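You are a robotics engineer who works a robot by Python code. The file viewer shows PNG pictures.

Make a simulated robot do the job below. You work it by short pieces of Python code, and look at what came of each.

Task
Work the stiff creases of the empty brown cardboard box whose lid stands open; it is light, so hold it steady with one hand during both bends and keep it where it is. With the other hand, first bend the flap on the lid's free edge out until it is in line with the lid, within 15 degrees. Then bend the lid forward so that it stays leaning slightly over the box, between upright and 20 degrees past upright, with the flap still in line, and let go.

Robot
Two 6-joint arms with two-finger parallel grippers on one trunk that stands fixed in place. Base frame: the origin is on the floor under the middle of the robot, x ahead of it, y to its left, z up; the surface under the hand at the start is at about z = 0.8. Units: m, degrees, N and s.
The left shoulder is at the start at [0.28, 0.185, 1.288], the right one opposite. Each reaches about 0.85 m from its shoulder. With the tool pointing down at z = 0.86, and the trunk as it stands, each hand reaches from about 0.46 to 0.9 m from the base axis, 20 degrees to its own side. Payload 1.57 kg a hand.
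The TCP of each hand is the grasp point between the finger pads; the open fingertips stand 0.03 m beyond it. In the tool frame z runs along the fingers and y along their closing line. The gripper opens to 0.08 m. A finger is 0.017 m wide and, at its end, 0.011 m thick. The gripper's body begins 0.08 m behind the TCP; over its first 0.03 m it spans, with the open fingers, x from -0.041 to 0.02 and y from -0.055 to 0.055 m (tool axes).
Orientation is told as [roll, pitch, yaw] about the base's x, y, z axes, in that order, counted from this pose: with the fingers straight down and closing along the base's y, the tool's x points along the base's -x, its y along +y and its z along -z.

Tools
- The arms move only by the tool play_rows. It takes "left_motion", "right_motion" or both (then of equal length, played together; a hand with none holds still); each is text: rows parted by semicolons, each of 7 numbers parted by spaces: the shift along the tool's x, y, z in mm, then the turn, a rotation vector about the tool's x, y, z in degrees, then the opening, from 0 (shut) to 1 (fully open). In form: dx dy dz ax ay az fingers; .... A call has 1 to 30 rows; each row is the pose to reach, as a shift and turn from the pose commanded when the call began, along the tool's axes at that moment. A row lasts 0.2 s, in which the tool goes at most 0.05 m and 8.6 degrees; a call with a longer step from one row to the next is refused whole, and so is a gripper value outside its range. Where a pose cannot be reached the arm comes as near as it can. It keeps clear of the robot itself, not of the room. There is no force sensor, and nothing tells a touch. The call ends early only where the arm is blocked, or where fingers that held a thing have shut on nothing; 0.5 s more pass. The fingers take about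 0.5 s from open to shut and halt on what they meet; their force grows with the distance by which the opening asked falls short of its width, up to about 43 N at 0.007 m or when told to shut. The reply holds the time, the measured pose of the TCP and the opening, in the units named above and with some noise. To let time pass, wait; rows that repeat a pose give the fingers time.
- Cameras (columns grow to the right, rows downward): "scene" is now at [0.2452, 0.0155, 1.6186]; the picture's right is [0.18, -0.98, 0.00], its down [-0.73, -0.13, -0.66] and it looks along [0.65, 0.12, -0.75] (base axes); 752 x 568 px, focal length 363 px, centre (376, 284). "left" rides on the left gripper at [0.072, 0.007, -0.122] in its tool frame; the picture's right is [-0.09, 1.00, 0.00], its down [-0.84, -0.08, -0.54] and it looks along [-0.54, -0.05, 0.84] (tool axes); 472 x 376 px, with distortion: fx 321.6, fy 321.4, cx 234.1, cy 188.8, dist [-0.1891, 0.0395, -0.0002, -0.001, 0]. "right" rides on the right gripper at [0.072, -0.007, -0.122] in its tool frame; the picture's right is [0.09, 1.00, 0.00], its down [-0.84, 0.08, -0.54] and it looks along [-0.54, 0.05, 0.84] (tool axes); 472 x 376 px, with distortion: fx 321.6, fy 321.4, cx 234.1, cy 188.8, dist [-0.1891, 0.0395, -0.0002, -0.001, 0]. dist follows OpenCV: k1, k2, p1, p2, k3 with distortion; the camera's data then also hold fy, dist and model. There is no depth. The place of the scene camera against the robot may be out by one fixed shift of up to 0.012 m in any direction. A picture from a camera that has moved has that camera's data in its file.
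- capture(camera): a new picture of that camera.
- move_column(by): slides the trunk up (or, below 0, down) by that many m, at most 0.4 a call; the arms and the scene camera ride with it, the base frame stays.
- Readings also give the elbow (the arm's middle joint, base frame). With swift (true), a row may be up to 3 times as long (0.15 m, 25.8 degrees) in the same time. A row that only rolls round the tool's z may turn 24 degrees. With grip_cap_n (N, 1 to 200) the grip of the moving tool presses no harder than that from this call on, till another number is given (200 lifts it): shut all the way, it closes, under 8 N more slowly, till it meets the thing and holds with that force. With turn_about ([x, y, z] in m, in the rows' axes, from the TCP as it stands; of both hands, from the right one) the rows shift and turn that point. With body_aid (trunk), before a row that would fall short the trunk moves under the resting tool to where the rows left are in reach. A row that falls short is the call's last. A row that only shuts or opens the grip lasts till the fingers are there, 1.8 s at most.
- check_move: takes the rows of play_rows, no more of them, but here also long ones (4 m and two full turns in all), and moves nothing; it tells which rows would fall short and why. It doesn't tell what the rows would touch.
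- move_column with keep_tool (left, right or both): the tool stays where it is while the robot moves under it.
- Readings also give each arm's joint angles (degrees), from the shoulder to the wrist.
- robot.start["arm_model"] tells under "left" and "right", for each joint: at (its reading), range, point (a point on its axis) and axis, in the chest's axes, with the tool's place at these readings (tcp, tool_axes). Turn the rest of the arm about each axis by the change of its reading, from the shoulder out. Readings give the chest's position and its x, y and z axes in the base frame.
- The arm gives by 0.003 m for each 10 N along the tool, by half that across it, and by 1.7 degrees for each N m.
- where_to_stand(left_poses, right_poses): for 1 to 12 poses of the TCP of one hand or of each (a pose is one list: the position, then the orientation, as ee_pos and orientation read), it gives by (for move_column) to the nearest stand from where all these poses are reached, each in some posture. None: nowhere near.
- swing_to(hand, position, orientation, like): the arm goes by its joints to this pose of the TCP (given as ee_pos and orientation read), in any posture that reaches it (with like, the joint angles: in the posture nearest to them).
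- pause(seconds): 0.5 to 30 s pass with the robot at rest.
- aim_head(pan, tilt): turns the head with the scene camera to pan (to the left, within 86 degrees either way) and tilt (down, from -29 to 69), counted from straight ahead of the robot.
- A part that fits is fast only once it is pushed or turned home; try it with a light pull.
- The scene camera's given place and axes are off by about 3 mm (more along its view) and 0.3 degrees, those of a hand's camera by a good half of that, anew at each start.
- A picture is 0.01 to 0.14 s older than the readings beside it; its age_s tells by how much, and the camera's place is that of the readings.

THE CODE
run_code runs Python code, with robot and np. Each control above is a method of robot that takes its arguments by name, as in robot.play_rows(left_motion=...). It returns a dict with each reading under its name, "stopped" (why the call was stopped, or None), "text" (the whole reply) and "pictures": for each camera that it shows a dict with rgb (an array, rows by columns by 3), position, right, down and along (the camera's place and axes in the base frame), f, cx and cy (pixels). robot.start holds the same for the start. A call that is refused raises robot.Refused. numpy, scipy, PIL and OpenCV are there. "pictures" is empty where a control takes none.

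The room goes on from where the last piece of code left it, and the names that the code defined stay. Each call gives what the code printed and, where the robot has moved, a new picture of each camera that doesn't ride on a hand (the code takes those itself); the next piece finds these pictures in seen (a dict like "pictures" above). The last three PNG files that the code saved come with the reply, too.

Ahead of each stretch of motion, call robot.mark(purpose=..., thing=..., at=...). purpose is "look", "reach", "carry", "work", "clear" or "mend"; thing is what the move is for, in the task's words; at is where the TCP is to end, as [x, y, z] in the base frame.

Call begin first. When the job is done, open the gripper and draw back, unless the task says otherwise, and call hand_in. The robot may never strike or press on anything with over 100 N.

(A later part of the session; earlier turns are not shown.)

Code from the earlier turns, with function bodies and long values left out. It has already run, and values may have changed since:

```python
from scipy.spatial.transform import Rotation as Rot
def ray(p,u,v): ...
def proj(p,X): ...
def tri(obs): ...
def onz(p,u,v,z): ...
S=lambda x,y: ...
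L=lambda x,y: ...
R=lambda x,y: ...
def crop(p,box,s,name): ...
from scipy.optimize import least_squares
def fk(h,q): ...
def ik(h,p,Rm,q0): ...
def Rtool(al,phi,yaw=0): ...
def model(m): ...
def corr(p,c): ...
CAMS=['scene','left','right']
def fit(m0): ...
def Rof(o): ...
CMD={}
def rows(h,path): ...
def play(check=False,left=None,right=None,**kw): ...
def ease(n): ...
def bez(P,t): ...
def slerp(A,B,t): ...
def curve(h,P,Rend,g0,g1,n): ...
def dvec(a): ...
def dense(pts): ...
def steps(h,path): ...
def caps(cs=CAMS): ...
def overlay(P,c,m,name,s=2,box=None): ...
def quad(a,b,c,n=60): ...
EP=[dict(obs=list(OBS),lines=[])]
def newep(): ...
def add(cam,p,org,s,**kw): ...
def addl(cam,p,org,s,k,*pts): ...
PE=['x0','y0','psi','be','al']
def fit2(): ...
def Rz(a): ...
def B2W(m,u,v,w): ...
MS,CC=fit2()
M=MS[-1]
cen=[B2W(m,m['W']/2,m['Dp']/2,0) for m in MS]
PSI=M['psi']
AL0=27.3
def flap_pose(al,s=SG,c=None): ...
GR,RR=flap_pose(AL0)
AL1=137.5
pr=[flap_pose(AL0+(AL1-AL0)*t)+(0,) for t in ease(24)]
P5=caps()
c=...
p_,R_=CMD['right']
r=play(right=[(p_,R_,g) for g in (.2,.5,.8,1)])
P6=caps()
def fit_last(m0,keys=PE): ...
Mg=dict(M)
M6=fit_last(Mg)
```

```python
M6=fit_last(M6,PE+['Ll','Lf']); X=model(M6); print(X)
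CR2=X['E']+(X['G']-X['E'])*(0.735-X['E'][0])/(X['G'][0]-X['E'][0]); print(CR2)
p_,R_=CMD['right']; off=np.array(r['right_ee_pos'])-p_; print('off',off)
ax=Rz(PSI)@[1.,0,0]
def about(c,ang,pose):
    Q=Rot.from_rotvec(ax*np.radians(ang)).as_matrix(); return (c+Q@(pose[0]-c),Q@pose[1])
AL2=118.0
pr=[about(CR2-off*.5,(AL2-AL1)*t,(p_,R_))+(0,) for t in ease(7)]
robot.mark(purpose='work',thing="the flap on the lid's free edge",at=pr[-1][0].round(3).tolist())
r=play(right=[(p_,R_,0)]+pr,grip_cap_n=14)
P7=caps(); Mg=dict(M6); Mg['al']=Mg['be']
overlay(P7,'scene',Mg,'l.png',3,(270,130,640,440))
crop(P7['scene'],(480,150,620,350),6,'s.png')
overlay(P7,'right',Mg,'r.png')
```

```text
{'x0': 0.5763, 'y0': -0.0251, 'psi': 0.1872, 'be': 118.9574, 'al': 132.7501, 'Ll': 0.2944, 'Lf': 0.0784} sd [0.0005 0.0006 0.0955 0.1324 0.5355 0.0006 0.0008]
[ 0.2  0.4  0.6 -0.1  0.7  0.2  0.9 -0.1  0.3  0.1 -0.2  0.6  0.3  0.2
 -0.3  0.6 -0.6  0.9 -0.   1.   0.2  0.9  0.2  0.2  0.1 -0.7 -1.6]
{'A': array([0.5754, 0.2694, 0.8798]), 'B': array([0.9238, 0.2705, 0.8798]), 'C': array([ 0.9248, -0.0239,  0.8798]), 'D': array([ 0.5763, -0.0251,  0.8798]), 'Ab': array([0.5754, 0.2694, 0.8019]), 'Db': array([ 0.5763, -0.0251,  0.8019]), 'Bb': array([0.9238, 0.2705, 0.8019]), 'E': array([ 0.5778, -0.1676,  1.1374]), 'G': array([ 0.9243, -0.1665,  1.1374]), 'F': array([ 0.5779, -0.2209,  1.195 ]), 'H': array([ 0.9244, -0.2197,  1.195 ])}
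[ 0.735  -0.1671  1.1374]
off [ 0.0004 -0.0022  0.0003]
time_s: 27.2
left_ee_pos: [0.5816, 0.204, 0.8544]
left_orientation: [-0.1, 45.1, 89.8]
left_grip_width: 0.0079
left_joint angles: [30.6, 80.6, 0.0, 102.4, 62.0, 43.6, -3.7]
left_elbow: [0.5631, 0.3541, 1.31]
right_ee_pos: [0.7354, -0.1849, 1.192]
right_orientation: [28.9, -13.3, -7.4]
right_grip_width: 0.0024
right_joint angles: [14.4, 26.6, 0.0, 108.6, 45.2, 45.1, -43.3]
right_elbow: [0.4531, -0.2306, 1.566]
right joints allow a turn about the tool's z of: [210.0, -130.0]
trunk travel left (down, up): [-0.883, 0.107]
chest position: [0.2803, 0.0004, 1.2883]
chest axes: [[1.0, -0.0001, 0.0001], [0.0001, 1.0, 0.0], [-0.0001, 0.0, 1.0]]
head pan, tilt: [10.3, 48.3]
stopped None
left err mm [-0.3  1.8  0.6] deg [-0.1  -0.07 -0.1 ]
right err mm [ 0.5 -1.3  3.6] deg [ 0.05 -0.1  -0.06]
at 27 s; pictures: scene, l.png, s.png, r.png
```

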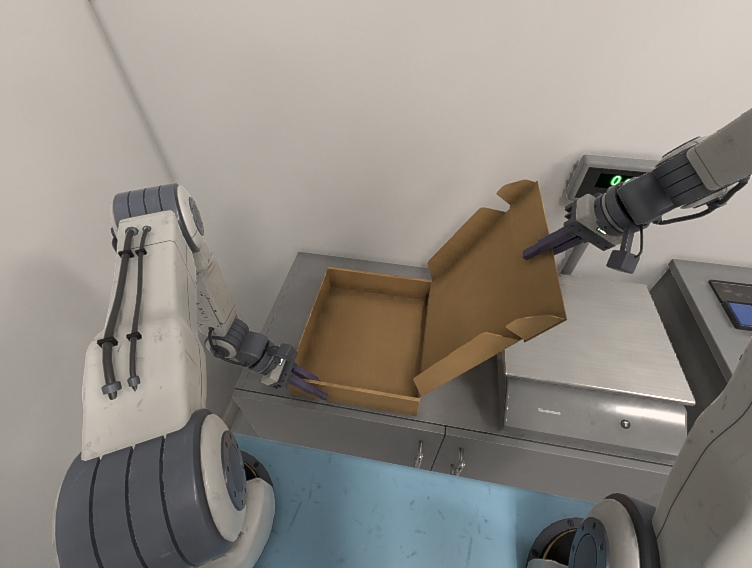

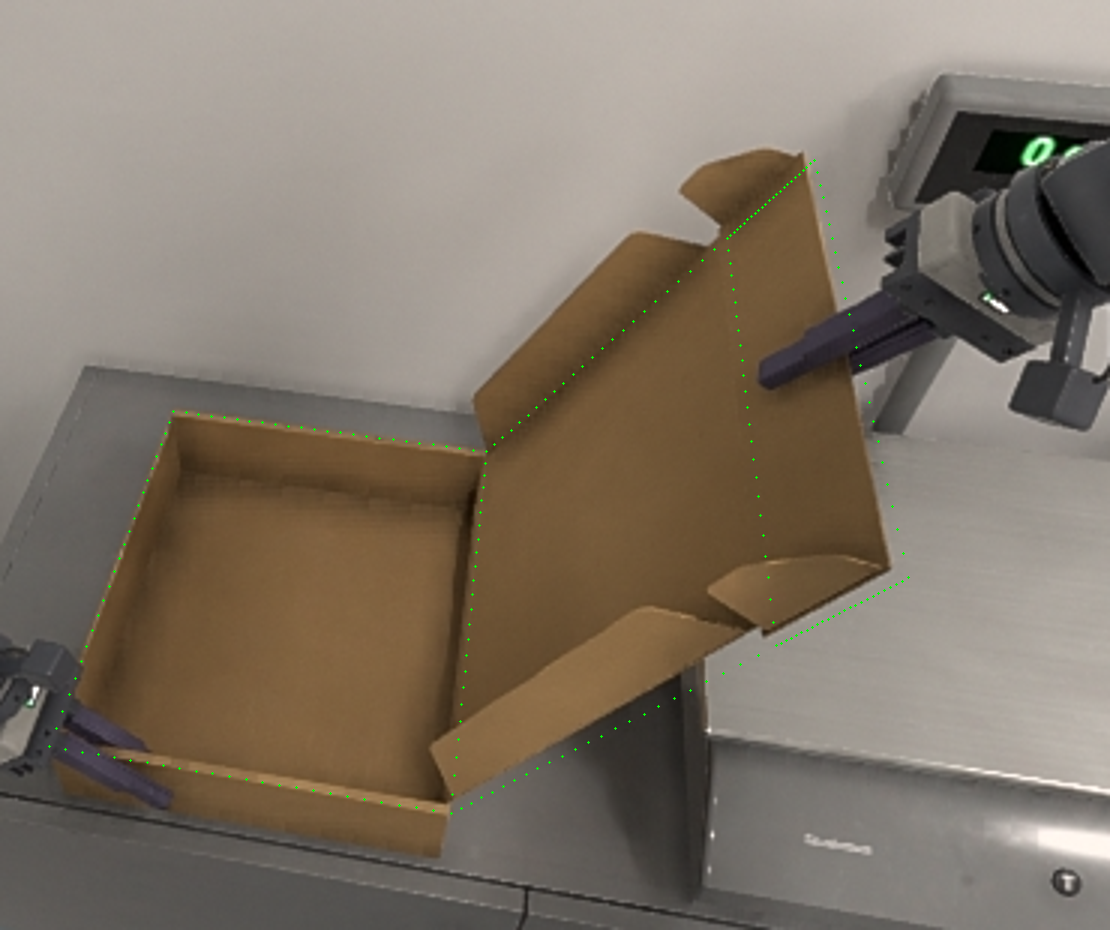

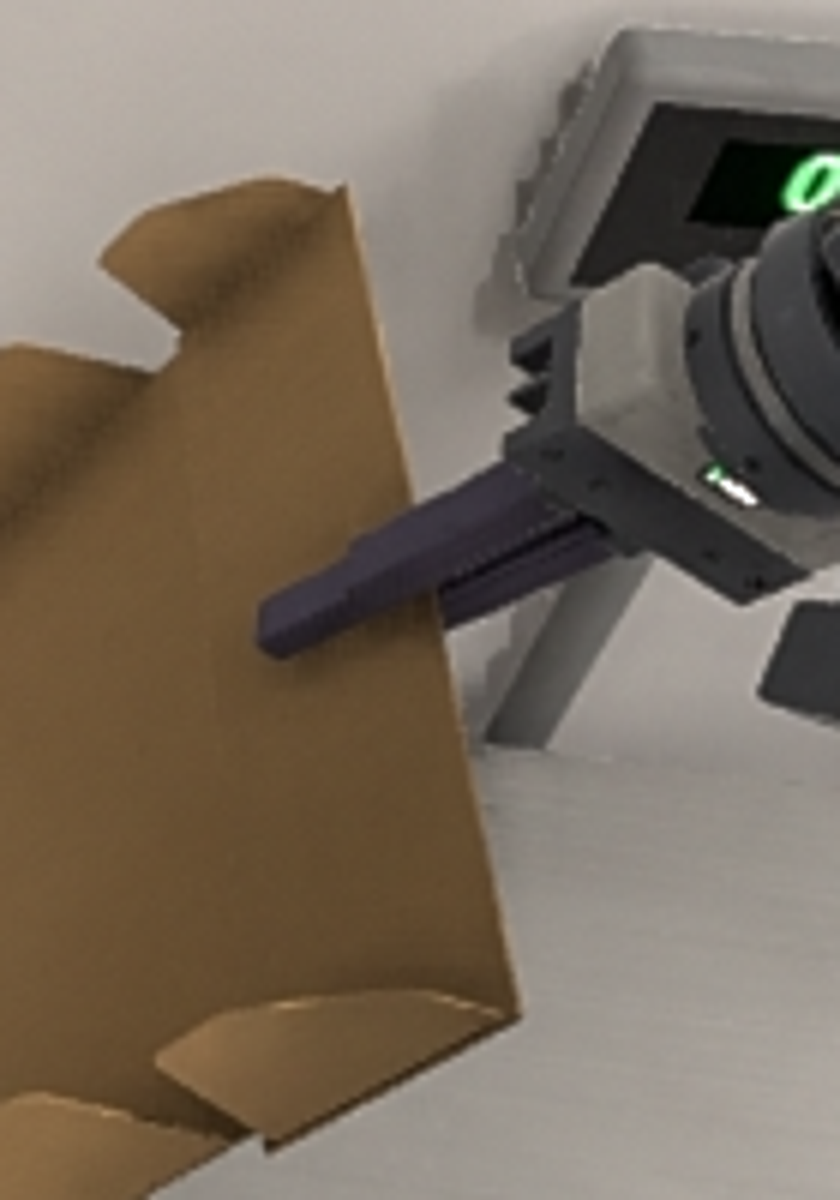

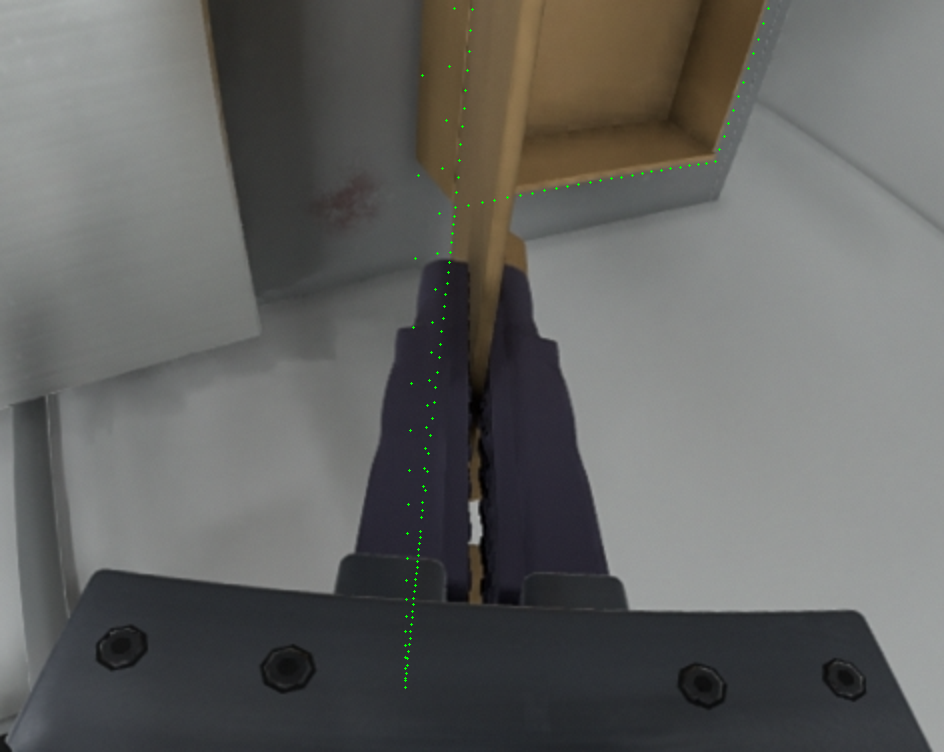

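```python
HG=np.array([0.735,-0.0228,0.8800])
p_,R_=CMD['right']; pm=np.array(r['right_ee_pos']); be=np.degrees(np.arctan2(pm[2]-HG[2],pm[1]-HG[1])); print(be,np.linalg.norm(pm-HG))
BE1=79.5; pr=[]
for t in ease(16):
    a=about(HG,(BE1-be)*t,(p_+(pm-p_)*.7*min(1,t*4),R_)); a=about(a[0],(be-AL2)*t,a); pr.append(a+(0,))
print(steps('right',pr)); c=play(True,right=pr)
if 'every row' in c['text']:
    robot.mark(purpose='work',thing='the lid',at=pr[-1][0].round(3).tolist())
    r=play(right=pr)
P8=caps(); Mg=dict(M6); Mg.update(al=BE1,be=BE1,y0=-.0228,psi=-.1)
overlay(P8,'scene',Mg,'s.png',3,(250,130,620,440))
overlay(P8,'right',Mg,'r.png')
```

```text
117.45419046875155 0.35159717006824726
(np.float64(0.0216), np.float64(3.59))
every row is in reach
time_s: 30.7
left_ee_pos: [0.5818, 0.2041, 0.8547]
left_orientation: [0.0, 45.2, 90.0]
left_grip_width: 0.0079
left_joint angles: [30.7, 80.5, 0.0, 102.5, 62.0, 43.7, -3.7]
left_elbow: [0.5631, 0.3541, 1.31]
right_ee_pos: [0.7363, 0.0402, 1.226]
right_orientation: [-10.8, -14.8, 2.7]
right_grip_width: 0.0025
right_joint angles: [-33.6, 32.1, 0.0, 86.3, -20.5, 56.3, 43.1]
right_elbow: [0.4507, -0.0693, 1.5481]
right joints allow a turn about the tool's z of: [130.0, -210.0]
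trunk travel left (down, up): [-0.883, 0.107]
chest position: [0.2806, 0.0006, 1.2882]
chest axes: [[1.0, 0.0, -0.0001], [0.0, 1.0, -0.0001], [0.0001, 0.0001, 1.0]]
head pan, tilt: [10.3, 48.3]
stopped None
left err mm [-0.1  1.9  0.9] deg [-0.2   0.    0.03]
right err mm [ 0.4 -0.7  1.4] deg [ 0.06 -0.05  0.08]
at 31 s; pictures: scene, s.png, r.png
```

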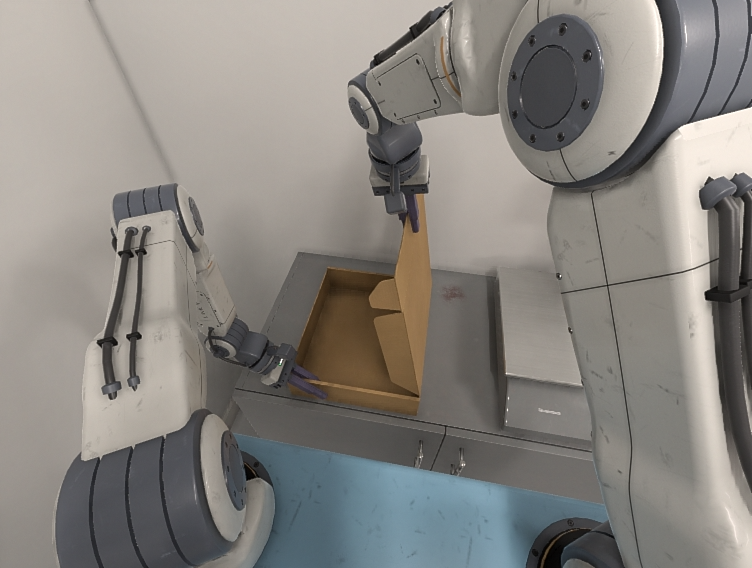

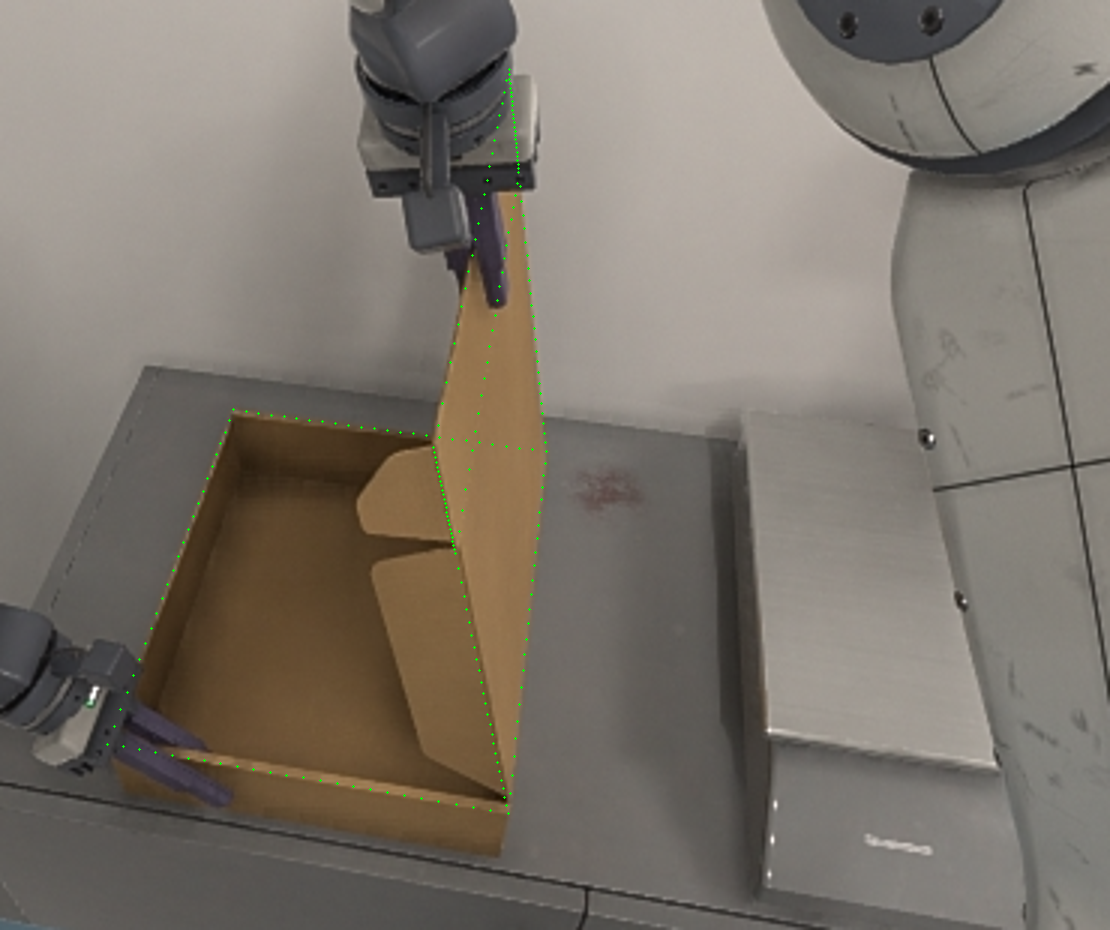

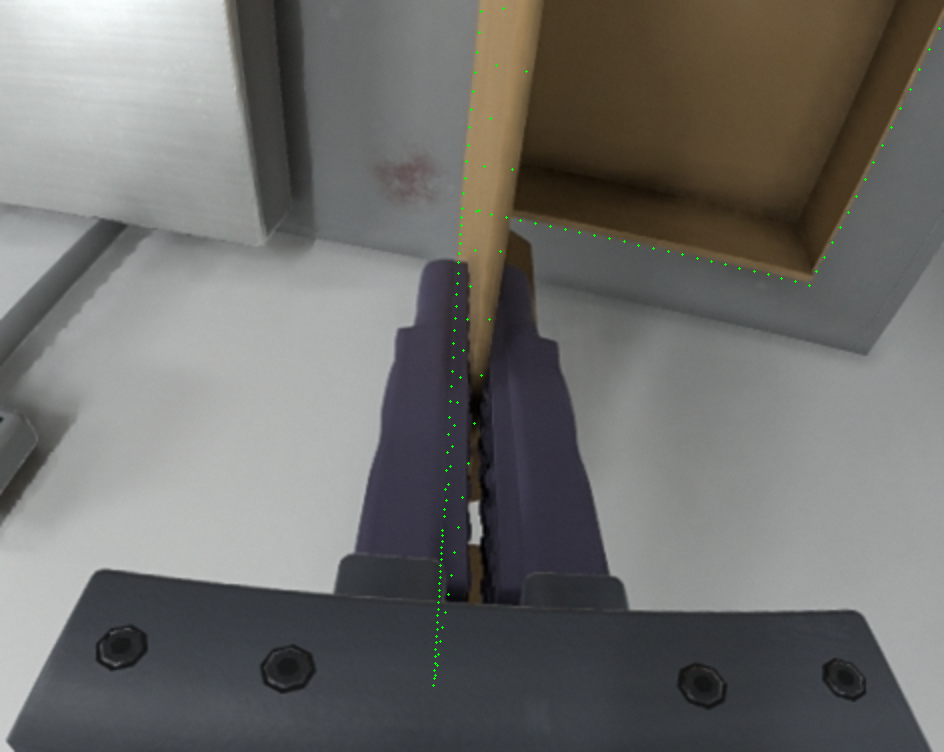

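```python
p_,R_=CMD['right']
robot.mark(purpose='clear',thing='the lid',at=p_.round(3).tolist())
r=play(right=[(p_,R_,g) for g in (.25,.65,1)])
P9=caps()
overlay(P9,'scene',Mg,'s.png',3,(250,130,620,440))
overlay(P9,'right',Mg,'r.png')
```

```text
time_s: 32.1
left_ee_pos: [0.5816, 0.2039, 0.8544]
left_orientation: [-0.2, 45.1, 90.0]
left_grip_width: 0.0079
left_joint angles: [30.6, 80.5, 0.0, 102.6, 62.1, 43.6, -3.9]
left_elbow: [0.5631, 0.3541, 1.31]
right_ee_pos: [0.7368, 0.0405, 1.2264]
right_orientation: [-10.8, -14.8, 2.7]
right_grip_width: 0.08
right_joint angles: [-33.6, 32.2, 0.0, 86.1, -20.4, 56.4, 43.0]
right_elbow: [0.4506, -0.0692, 1.5476]
right joints allow a turn about the tool's z of: [130.0, -210.0]
trunk travel left (down, up): [-0.883, 0.107]
chest position: [0.2805, 0.0006, 1.2882]
chest axes: [[1.0, 0.0, -0.0001], [0.0, 1.0, -0.0001], [0.0001, 0.0001, 1.0]]
head pan, tilt: [10.3, 48.3]
stopped None
left err mm [-0.3  1.7  0.6] deg [-0.1  -0.14  0.17]
right err mm [ 0.9 -0.4  1.8] deg [ 0.06 -0.05  0.08]
at 32 s; pictures: scene, s.png, r.png
```

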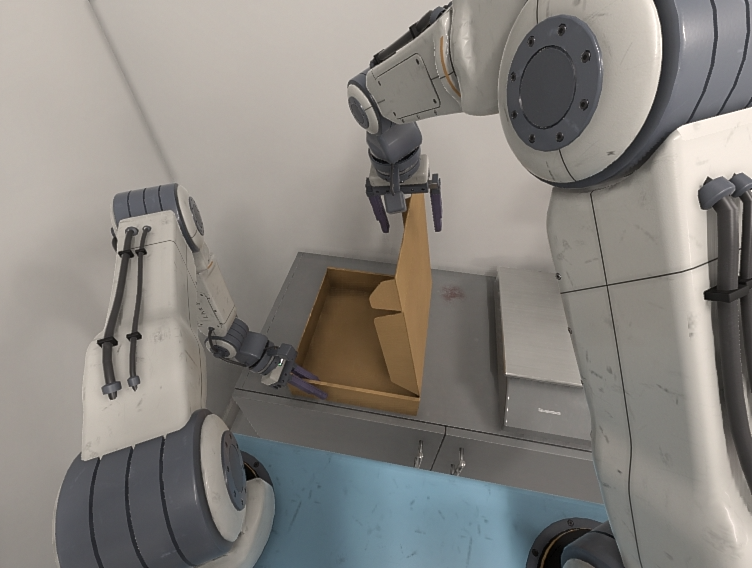

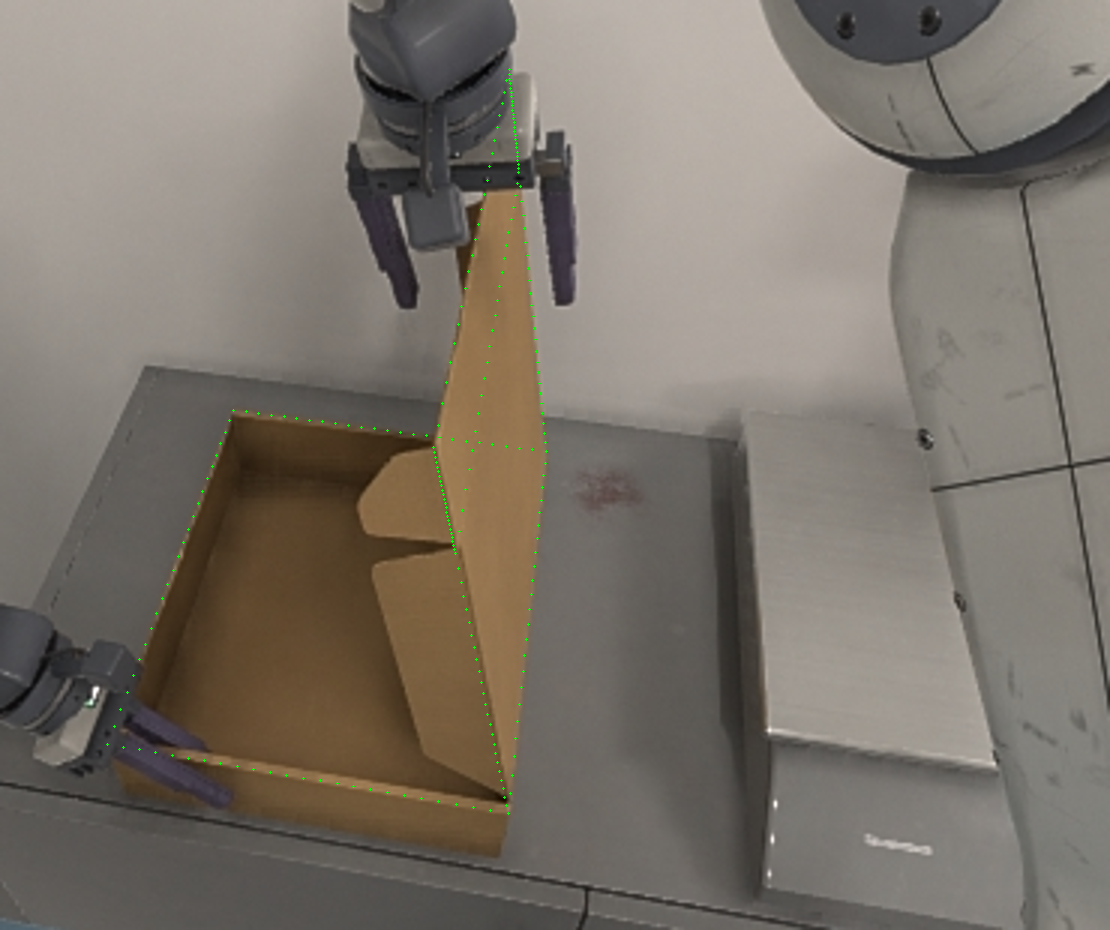

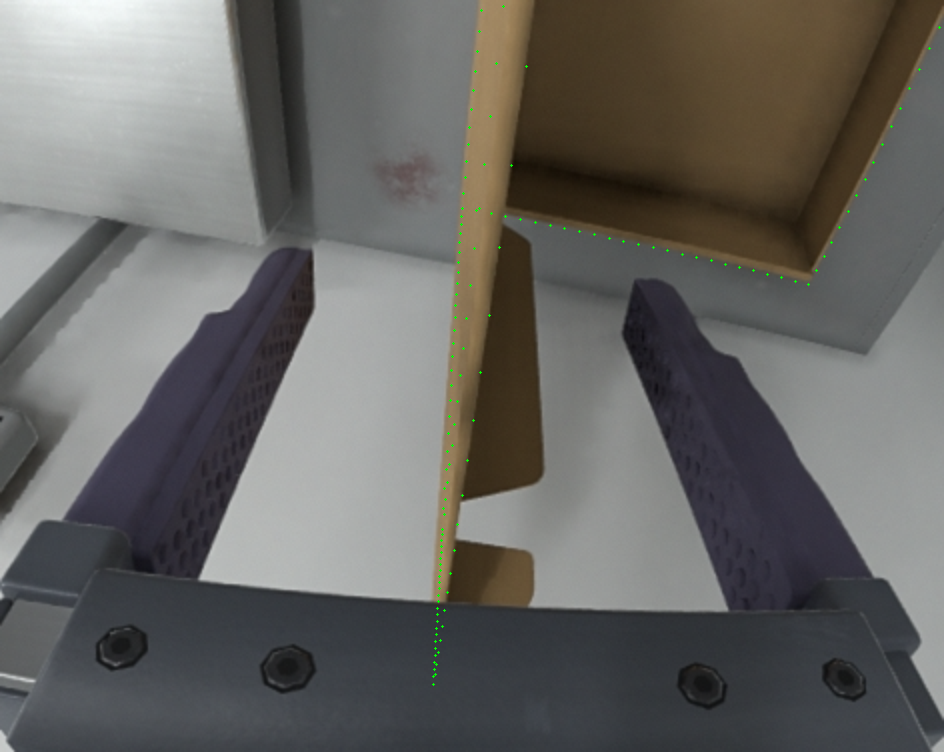

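```python
p_,R_=CMD['right']; pL,RLc=CMD['left']
pr=curve('right',[p_-0.09*R_[:,2],p_-0.14*R_[:,2],[0.63,-0.04,1.39]],R_,1,1,12)
pl=[(pL,RLc,g) for g in (.35,.65,.9)]+curve('left',[pL+[0,.06,.07],pL+[-.02,.11,.15]],RLc,1,1,9)
print(steps('right',pr),steps('left',pl)); c=play(True,left=pl,right=pr)
if 'every row' in c['text']:
    robot.mark(purpose='clear',thing='the lid and the box',at=pr[-1][0].round(3).tolist())
    r=play(left=pl,right=pr)
P10=caps()
overlay(P10,'scene',Mg,'l.png',3,(250,130,620,440))
crop(P10['scene'],(280,140,460,425),5,'s.png')
crop(P10['right'],(0,0,472,376),2,'r.png')
```

```text
(np.float64(0.0275), np.float64(0.0)) (np.float64(0.0311), np.float64(0.0))
every row is in reach
time_s: 35.0
left_ee_pos: [0.5621, 0.3145, 1.0018]
left_orientation: [-0.2, 45.1, 90.0]
left_grip_width: 0.08
left_joint angles: [45.7, 57.8, 0.0, 107.8, 36.6, 56.1, 12.1]
left_elbow: [0.4888, 0.3971, 1.4324]
right_ee_pos: [0.6302, -0.0425, 1.3912]
right_orientation: [-10.8, -14.8, 2.7]
right_grip_width: 0.08
right_joint angles: [-32.1, 2.6, 0.0, 96.2, -17.3, 74.2, 34.6]
right_elbow: [0.3242, -0.1601, 1.6141]
left joints allow a turn about the tool's z of: [180.0, -160.0]
right joints allow a turn about the tool's z of: [130.0, -200.0]
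trunk travel left (down, up): [-0.883, 0.107]
chest position: [0.2805, 0.0006, 1.2882]
chest axes: [[1.0, 0.0, -0.0001], [0.0, 1.0, 0.0], [0.0001, 0.0, 1.0]]
head pan, tilt: [10.3, 48.3]
stopped None
left err mm [ 0.2  2.3 -2. ] deg [-0.1  -0.14  0.17]
right err mm [ 0.2 -2.5  1.2] deg [ 0.06 -0.05  0.08]
at 35 s; pictures: scene, l.png, s.png, r.png
```

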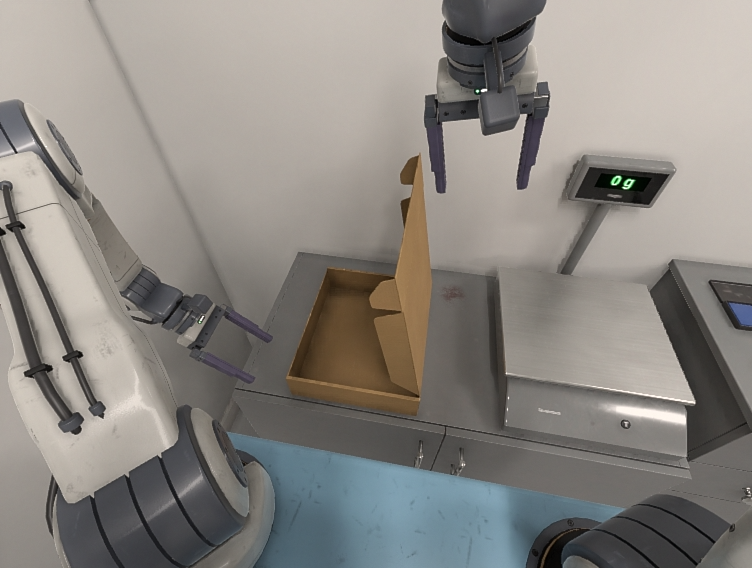

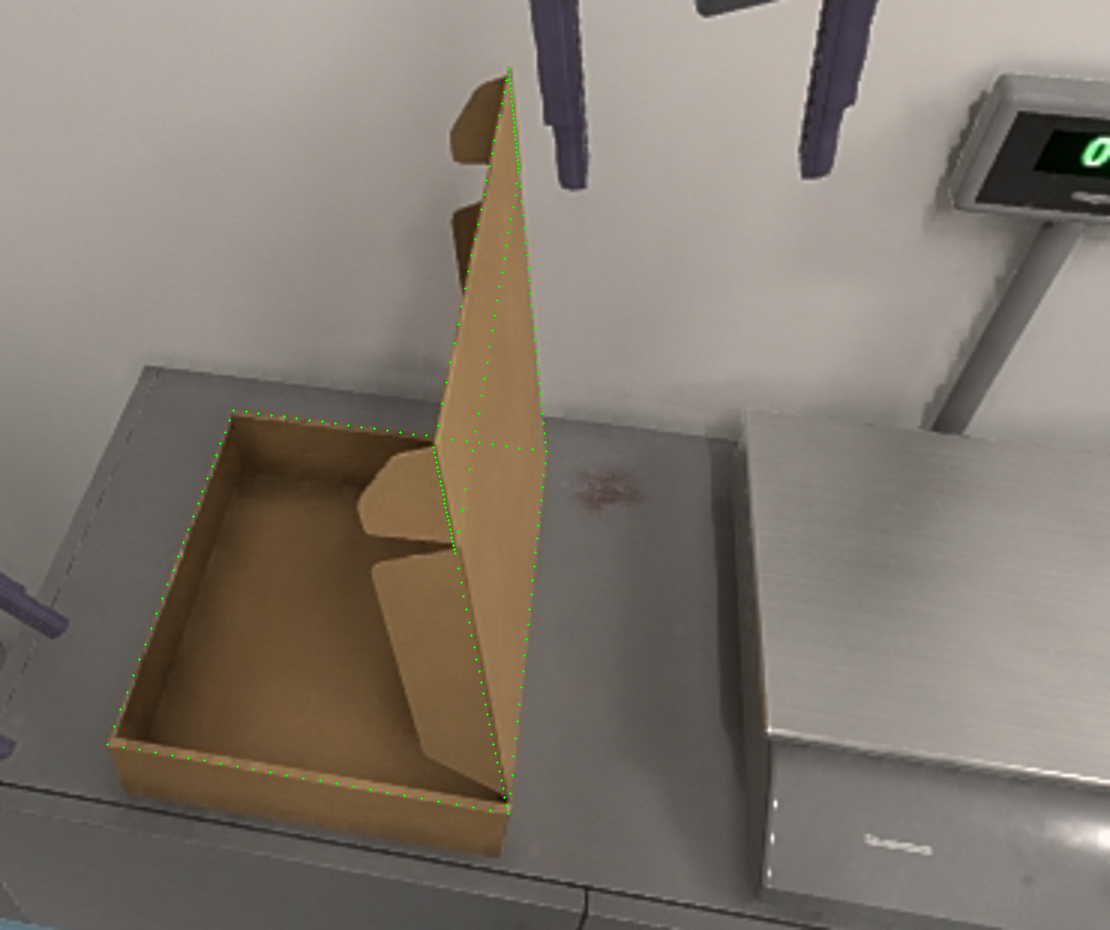

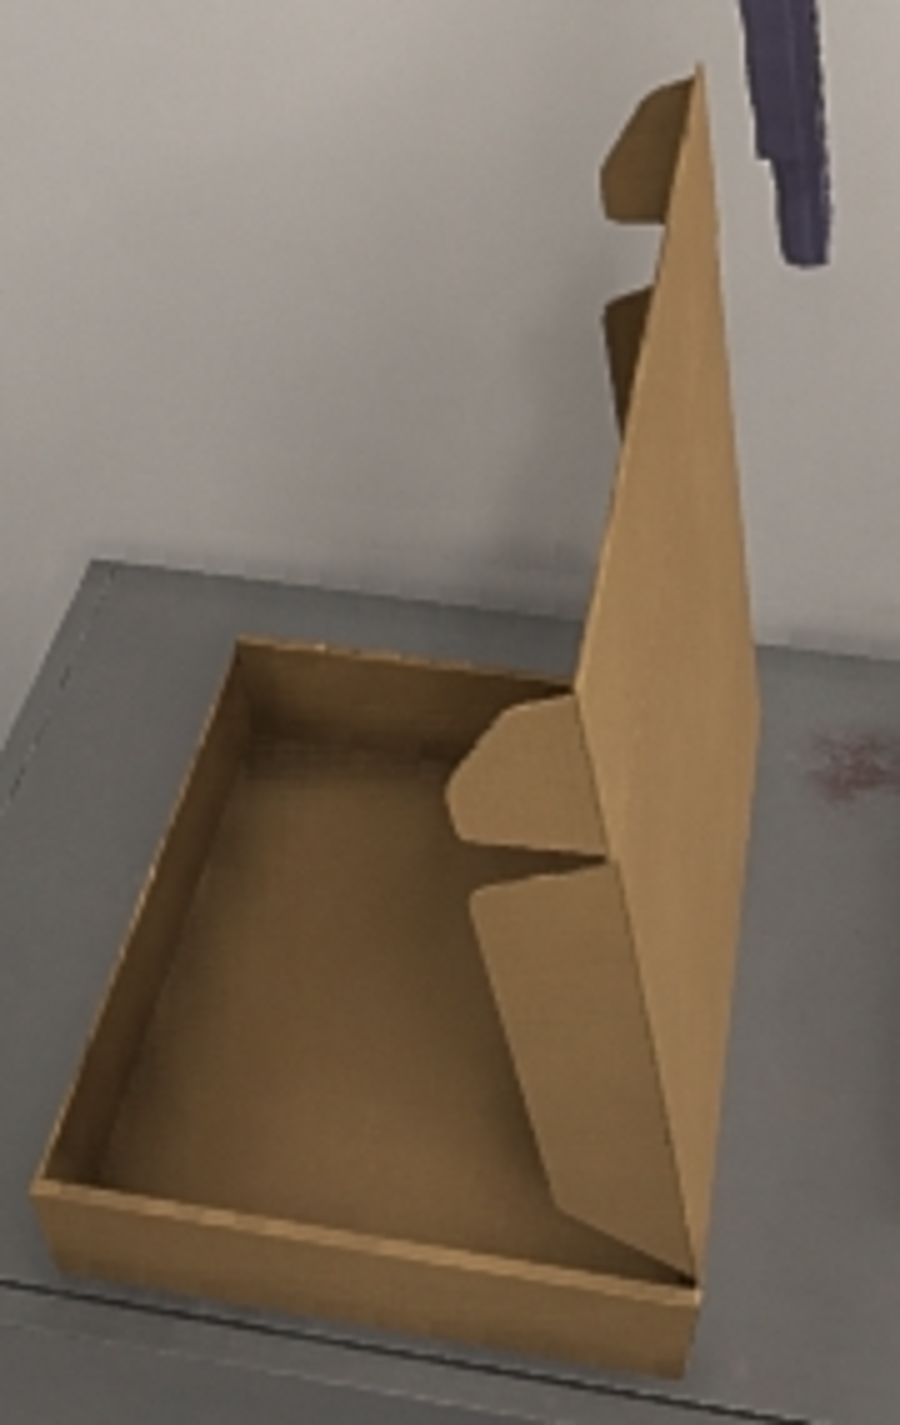

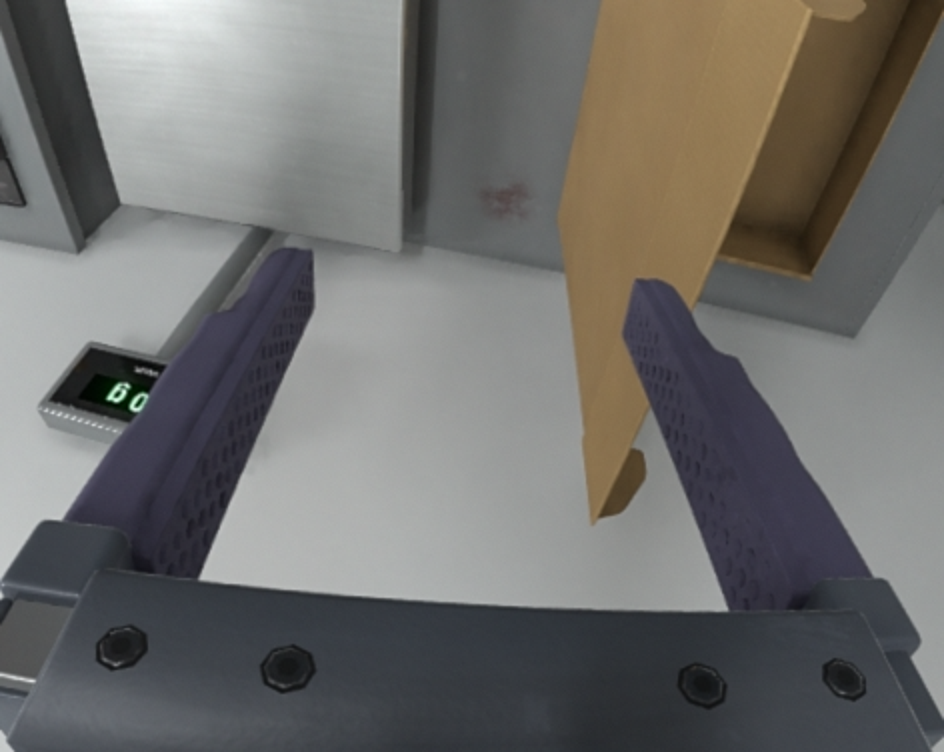

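```python
newep()
add('scene',P10['scene'],(280,140),5,A=(30,1191),B=(238,635),D=(699,1306),Ab=(57,1268),Db=(684,1379),H=(700,60),F=(577,694),E=(609,862))
add('right',P10['right'],(0,0),2,H=(593,526),G=(581,438),B=(811,280),F=(808,9))
MF=fit_last(Mg)
print('lid past upright',90-MF['be'],'flap vs lid',MF['al']-MF['be'],'box from start',B2W(MF,MF['W']/2,MF['Dp']/2,0)-cen[0])
```

```text
{'x0': 0.5752, 'y0': -0.0233, 'psi': -0.0261, 'be': 79.7603, 'al': 79.9472} sd [0.0003 0.0006 0.0883 0.1722 0.56  ]
[-0.1  0.6  0.1  0.1 -0.3  0.4  0.6  0.6 -0.5  0.3  0.6  1.6  0.7  1.2
  1.   2.8 -0.6  0.3  1.1  0.4  0.1  1.7  0.5  1.9]
lid past upright 10.2396900500366 flap vs lid 0.1869153574496778 box from start [ 0.0014 -0.0254  0.    ]
at 35 s; pictures: none, as the robot has not moved
```

Request:
hand_in()

```text
Handed in.
```

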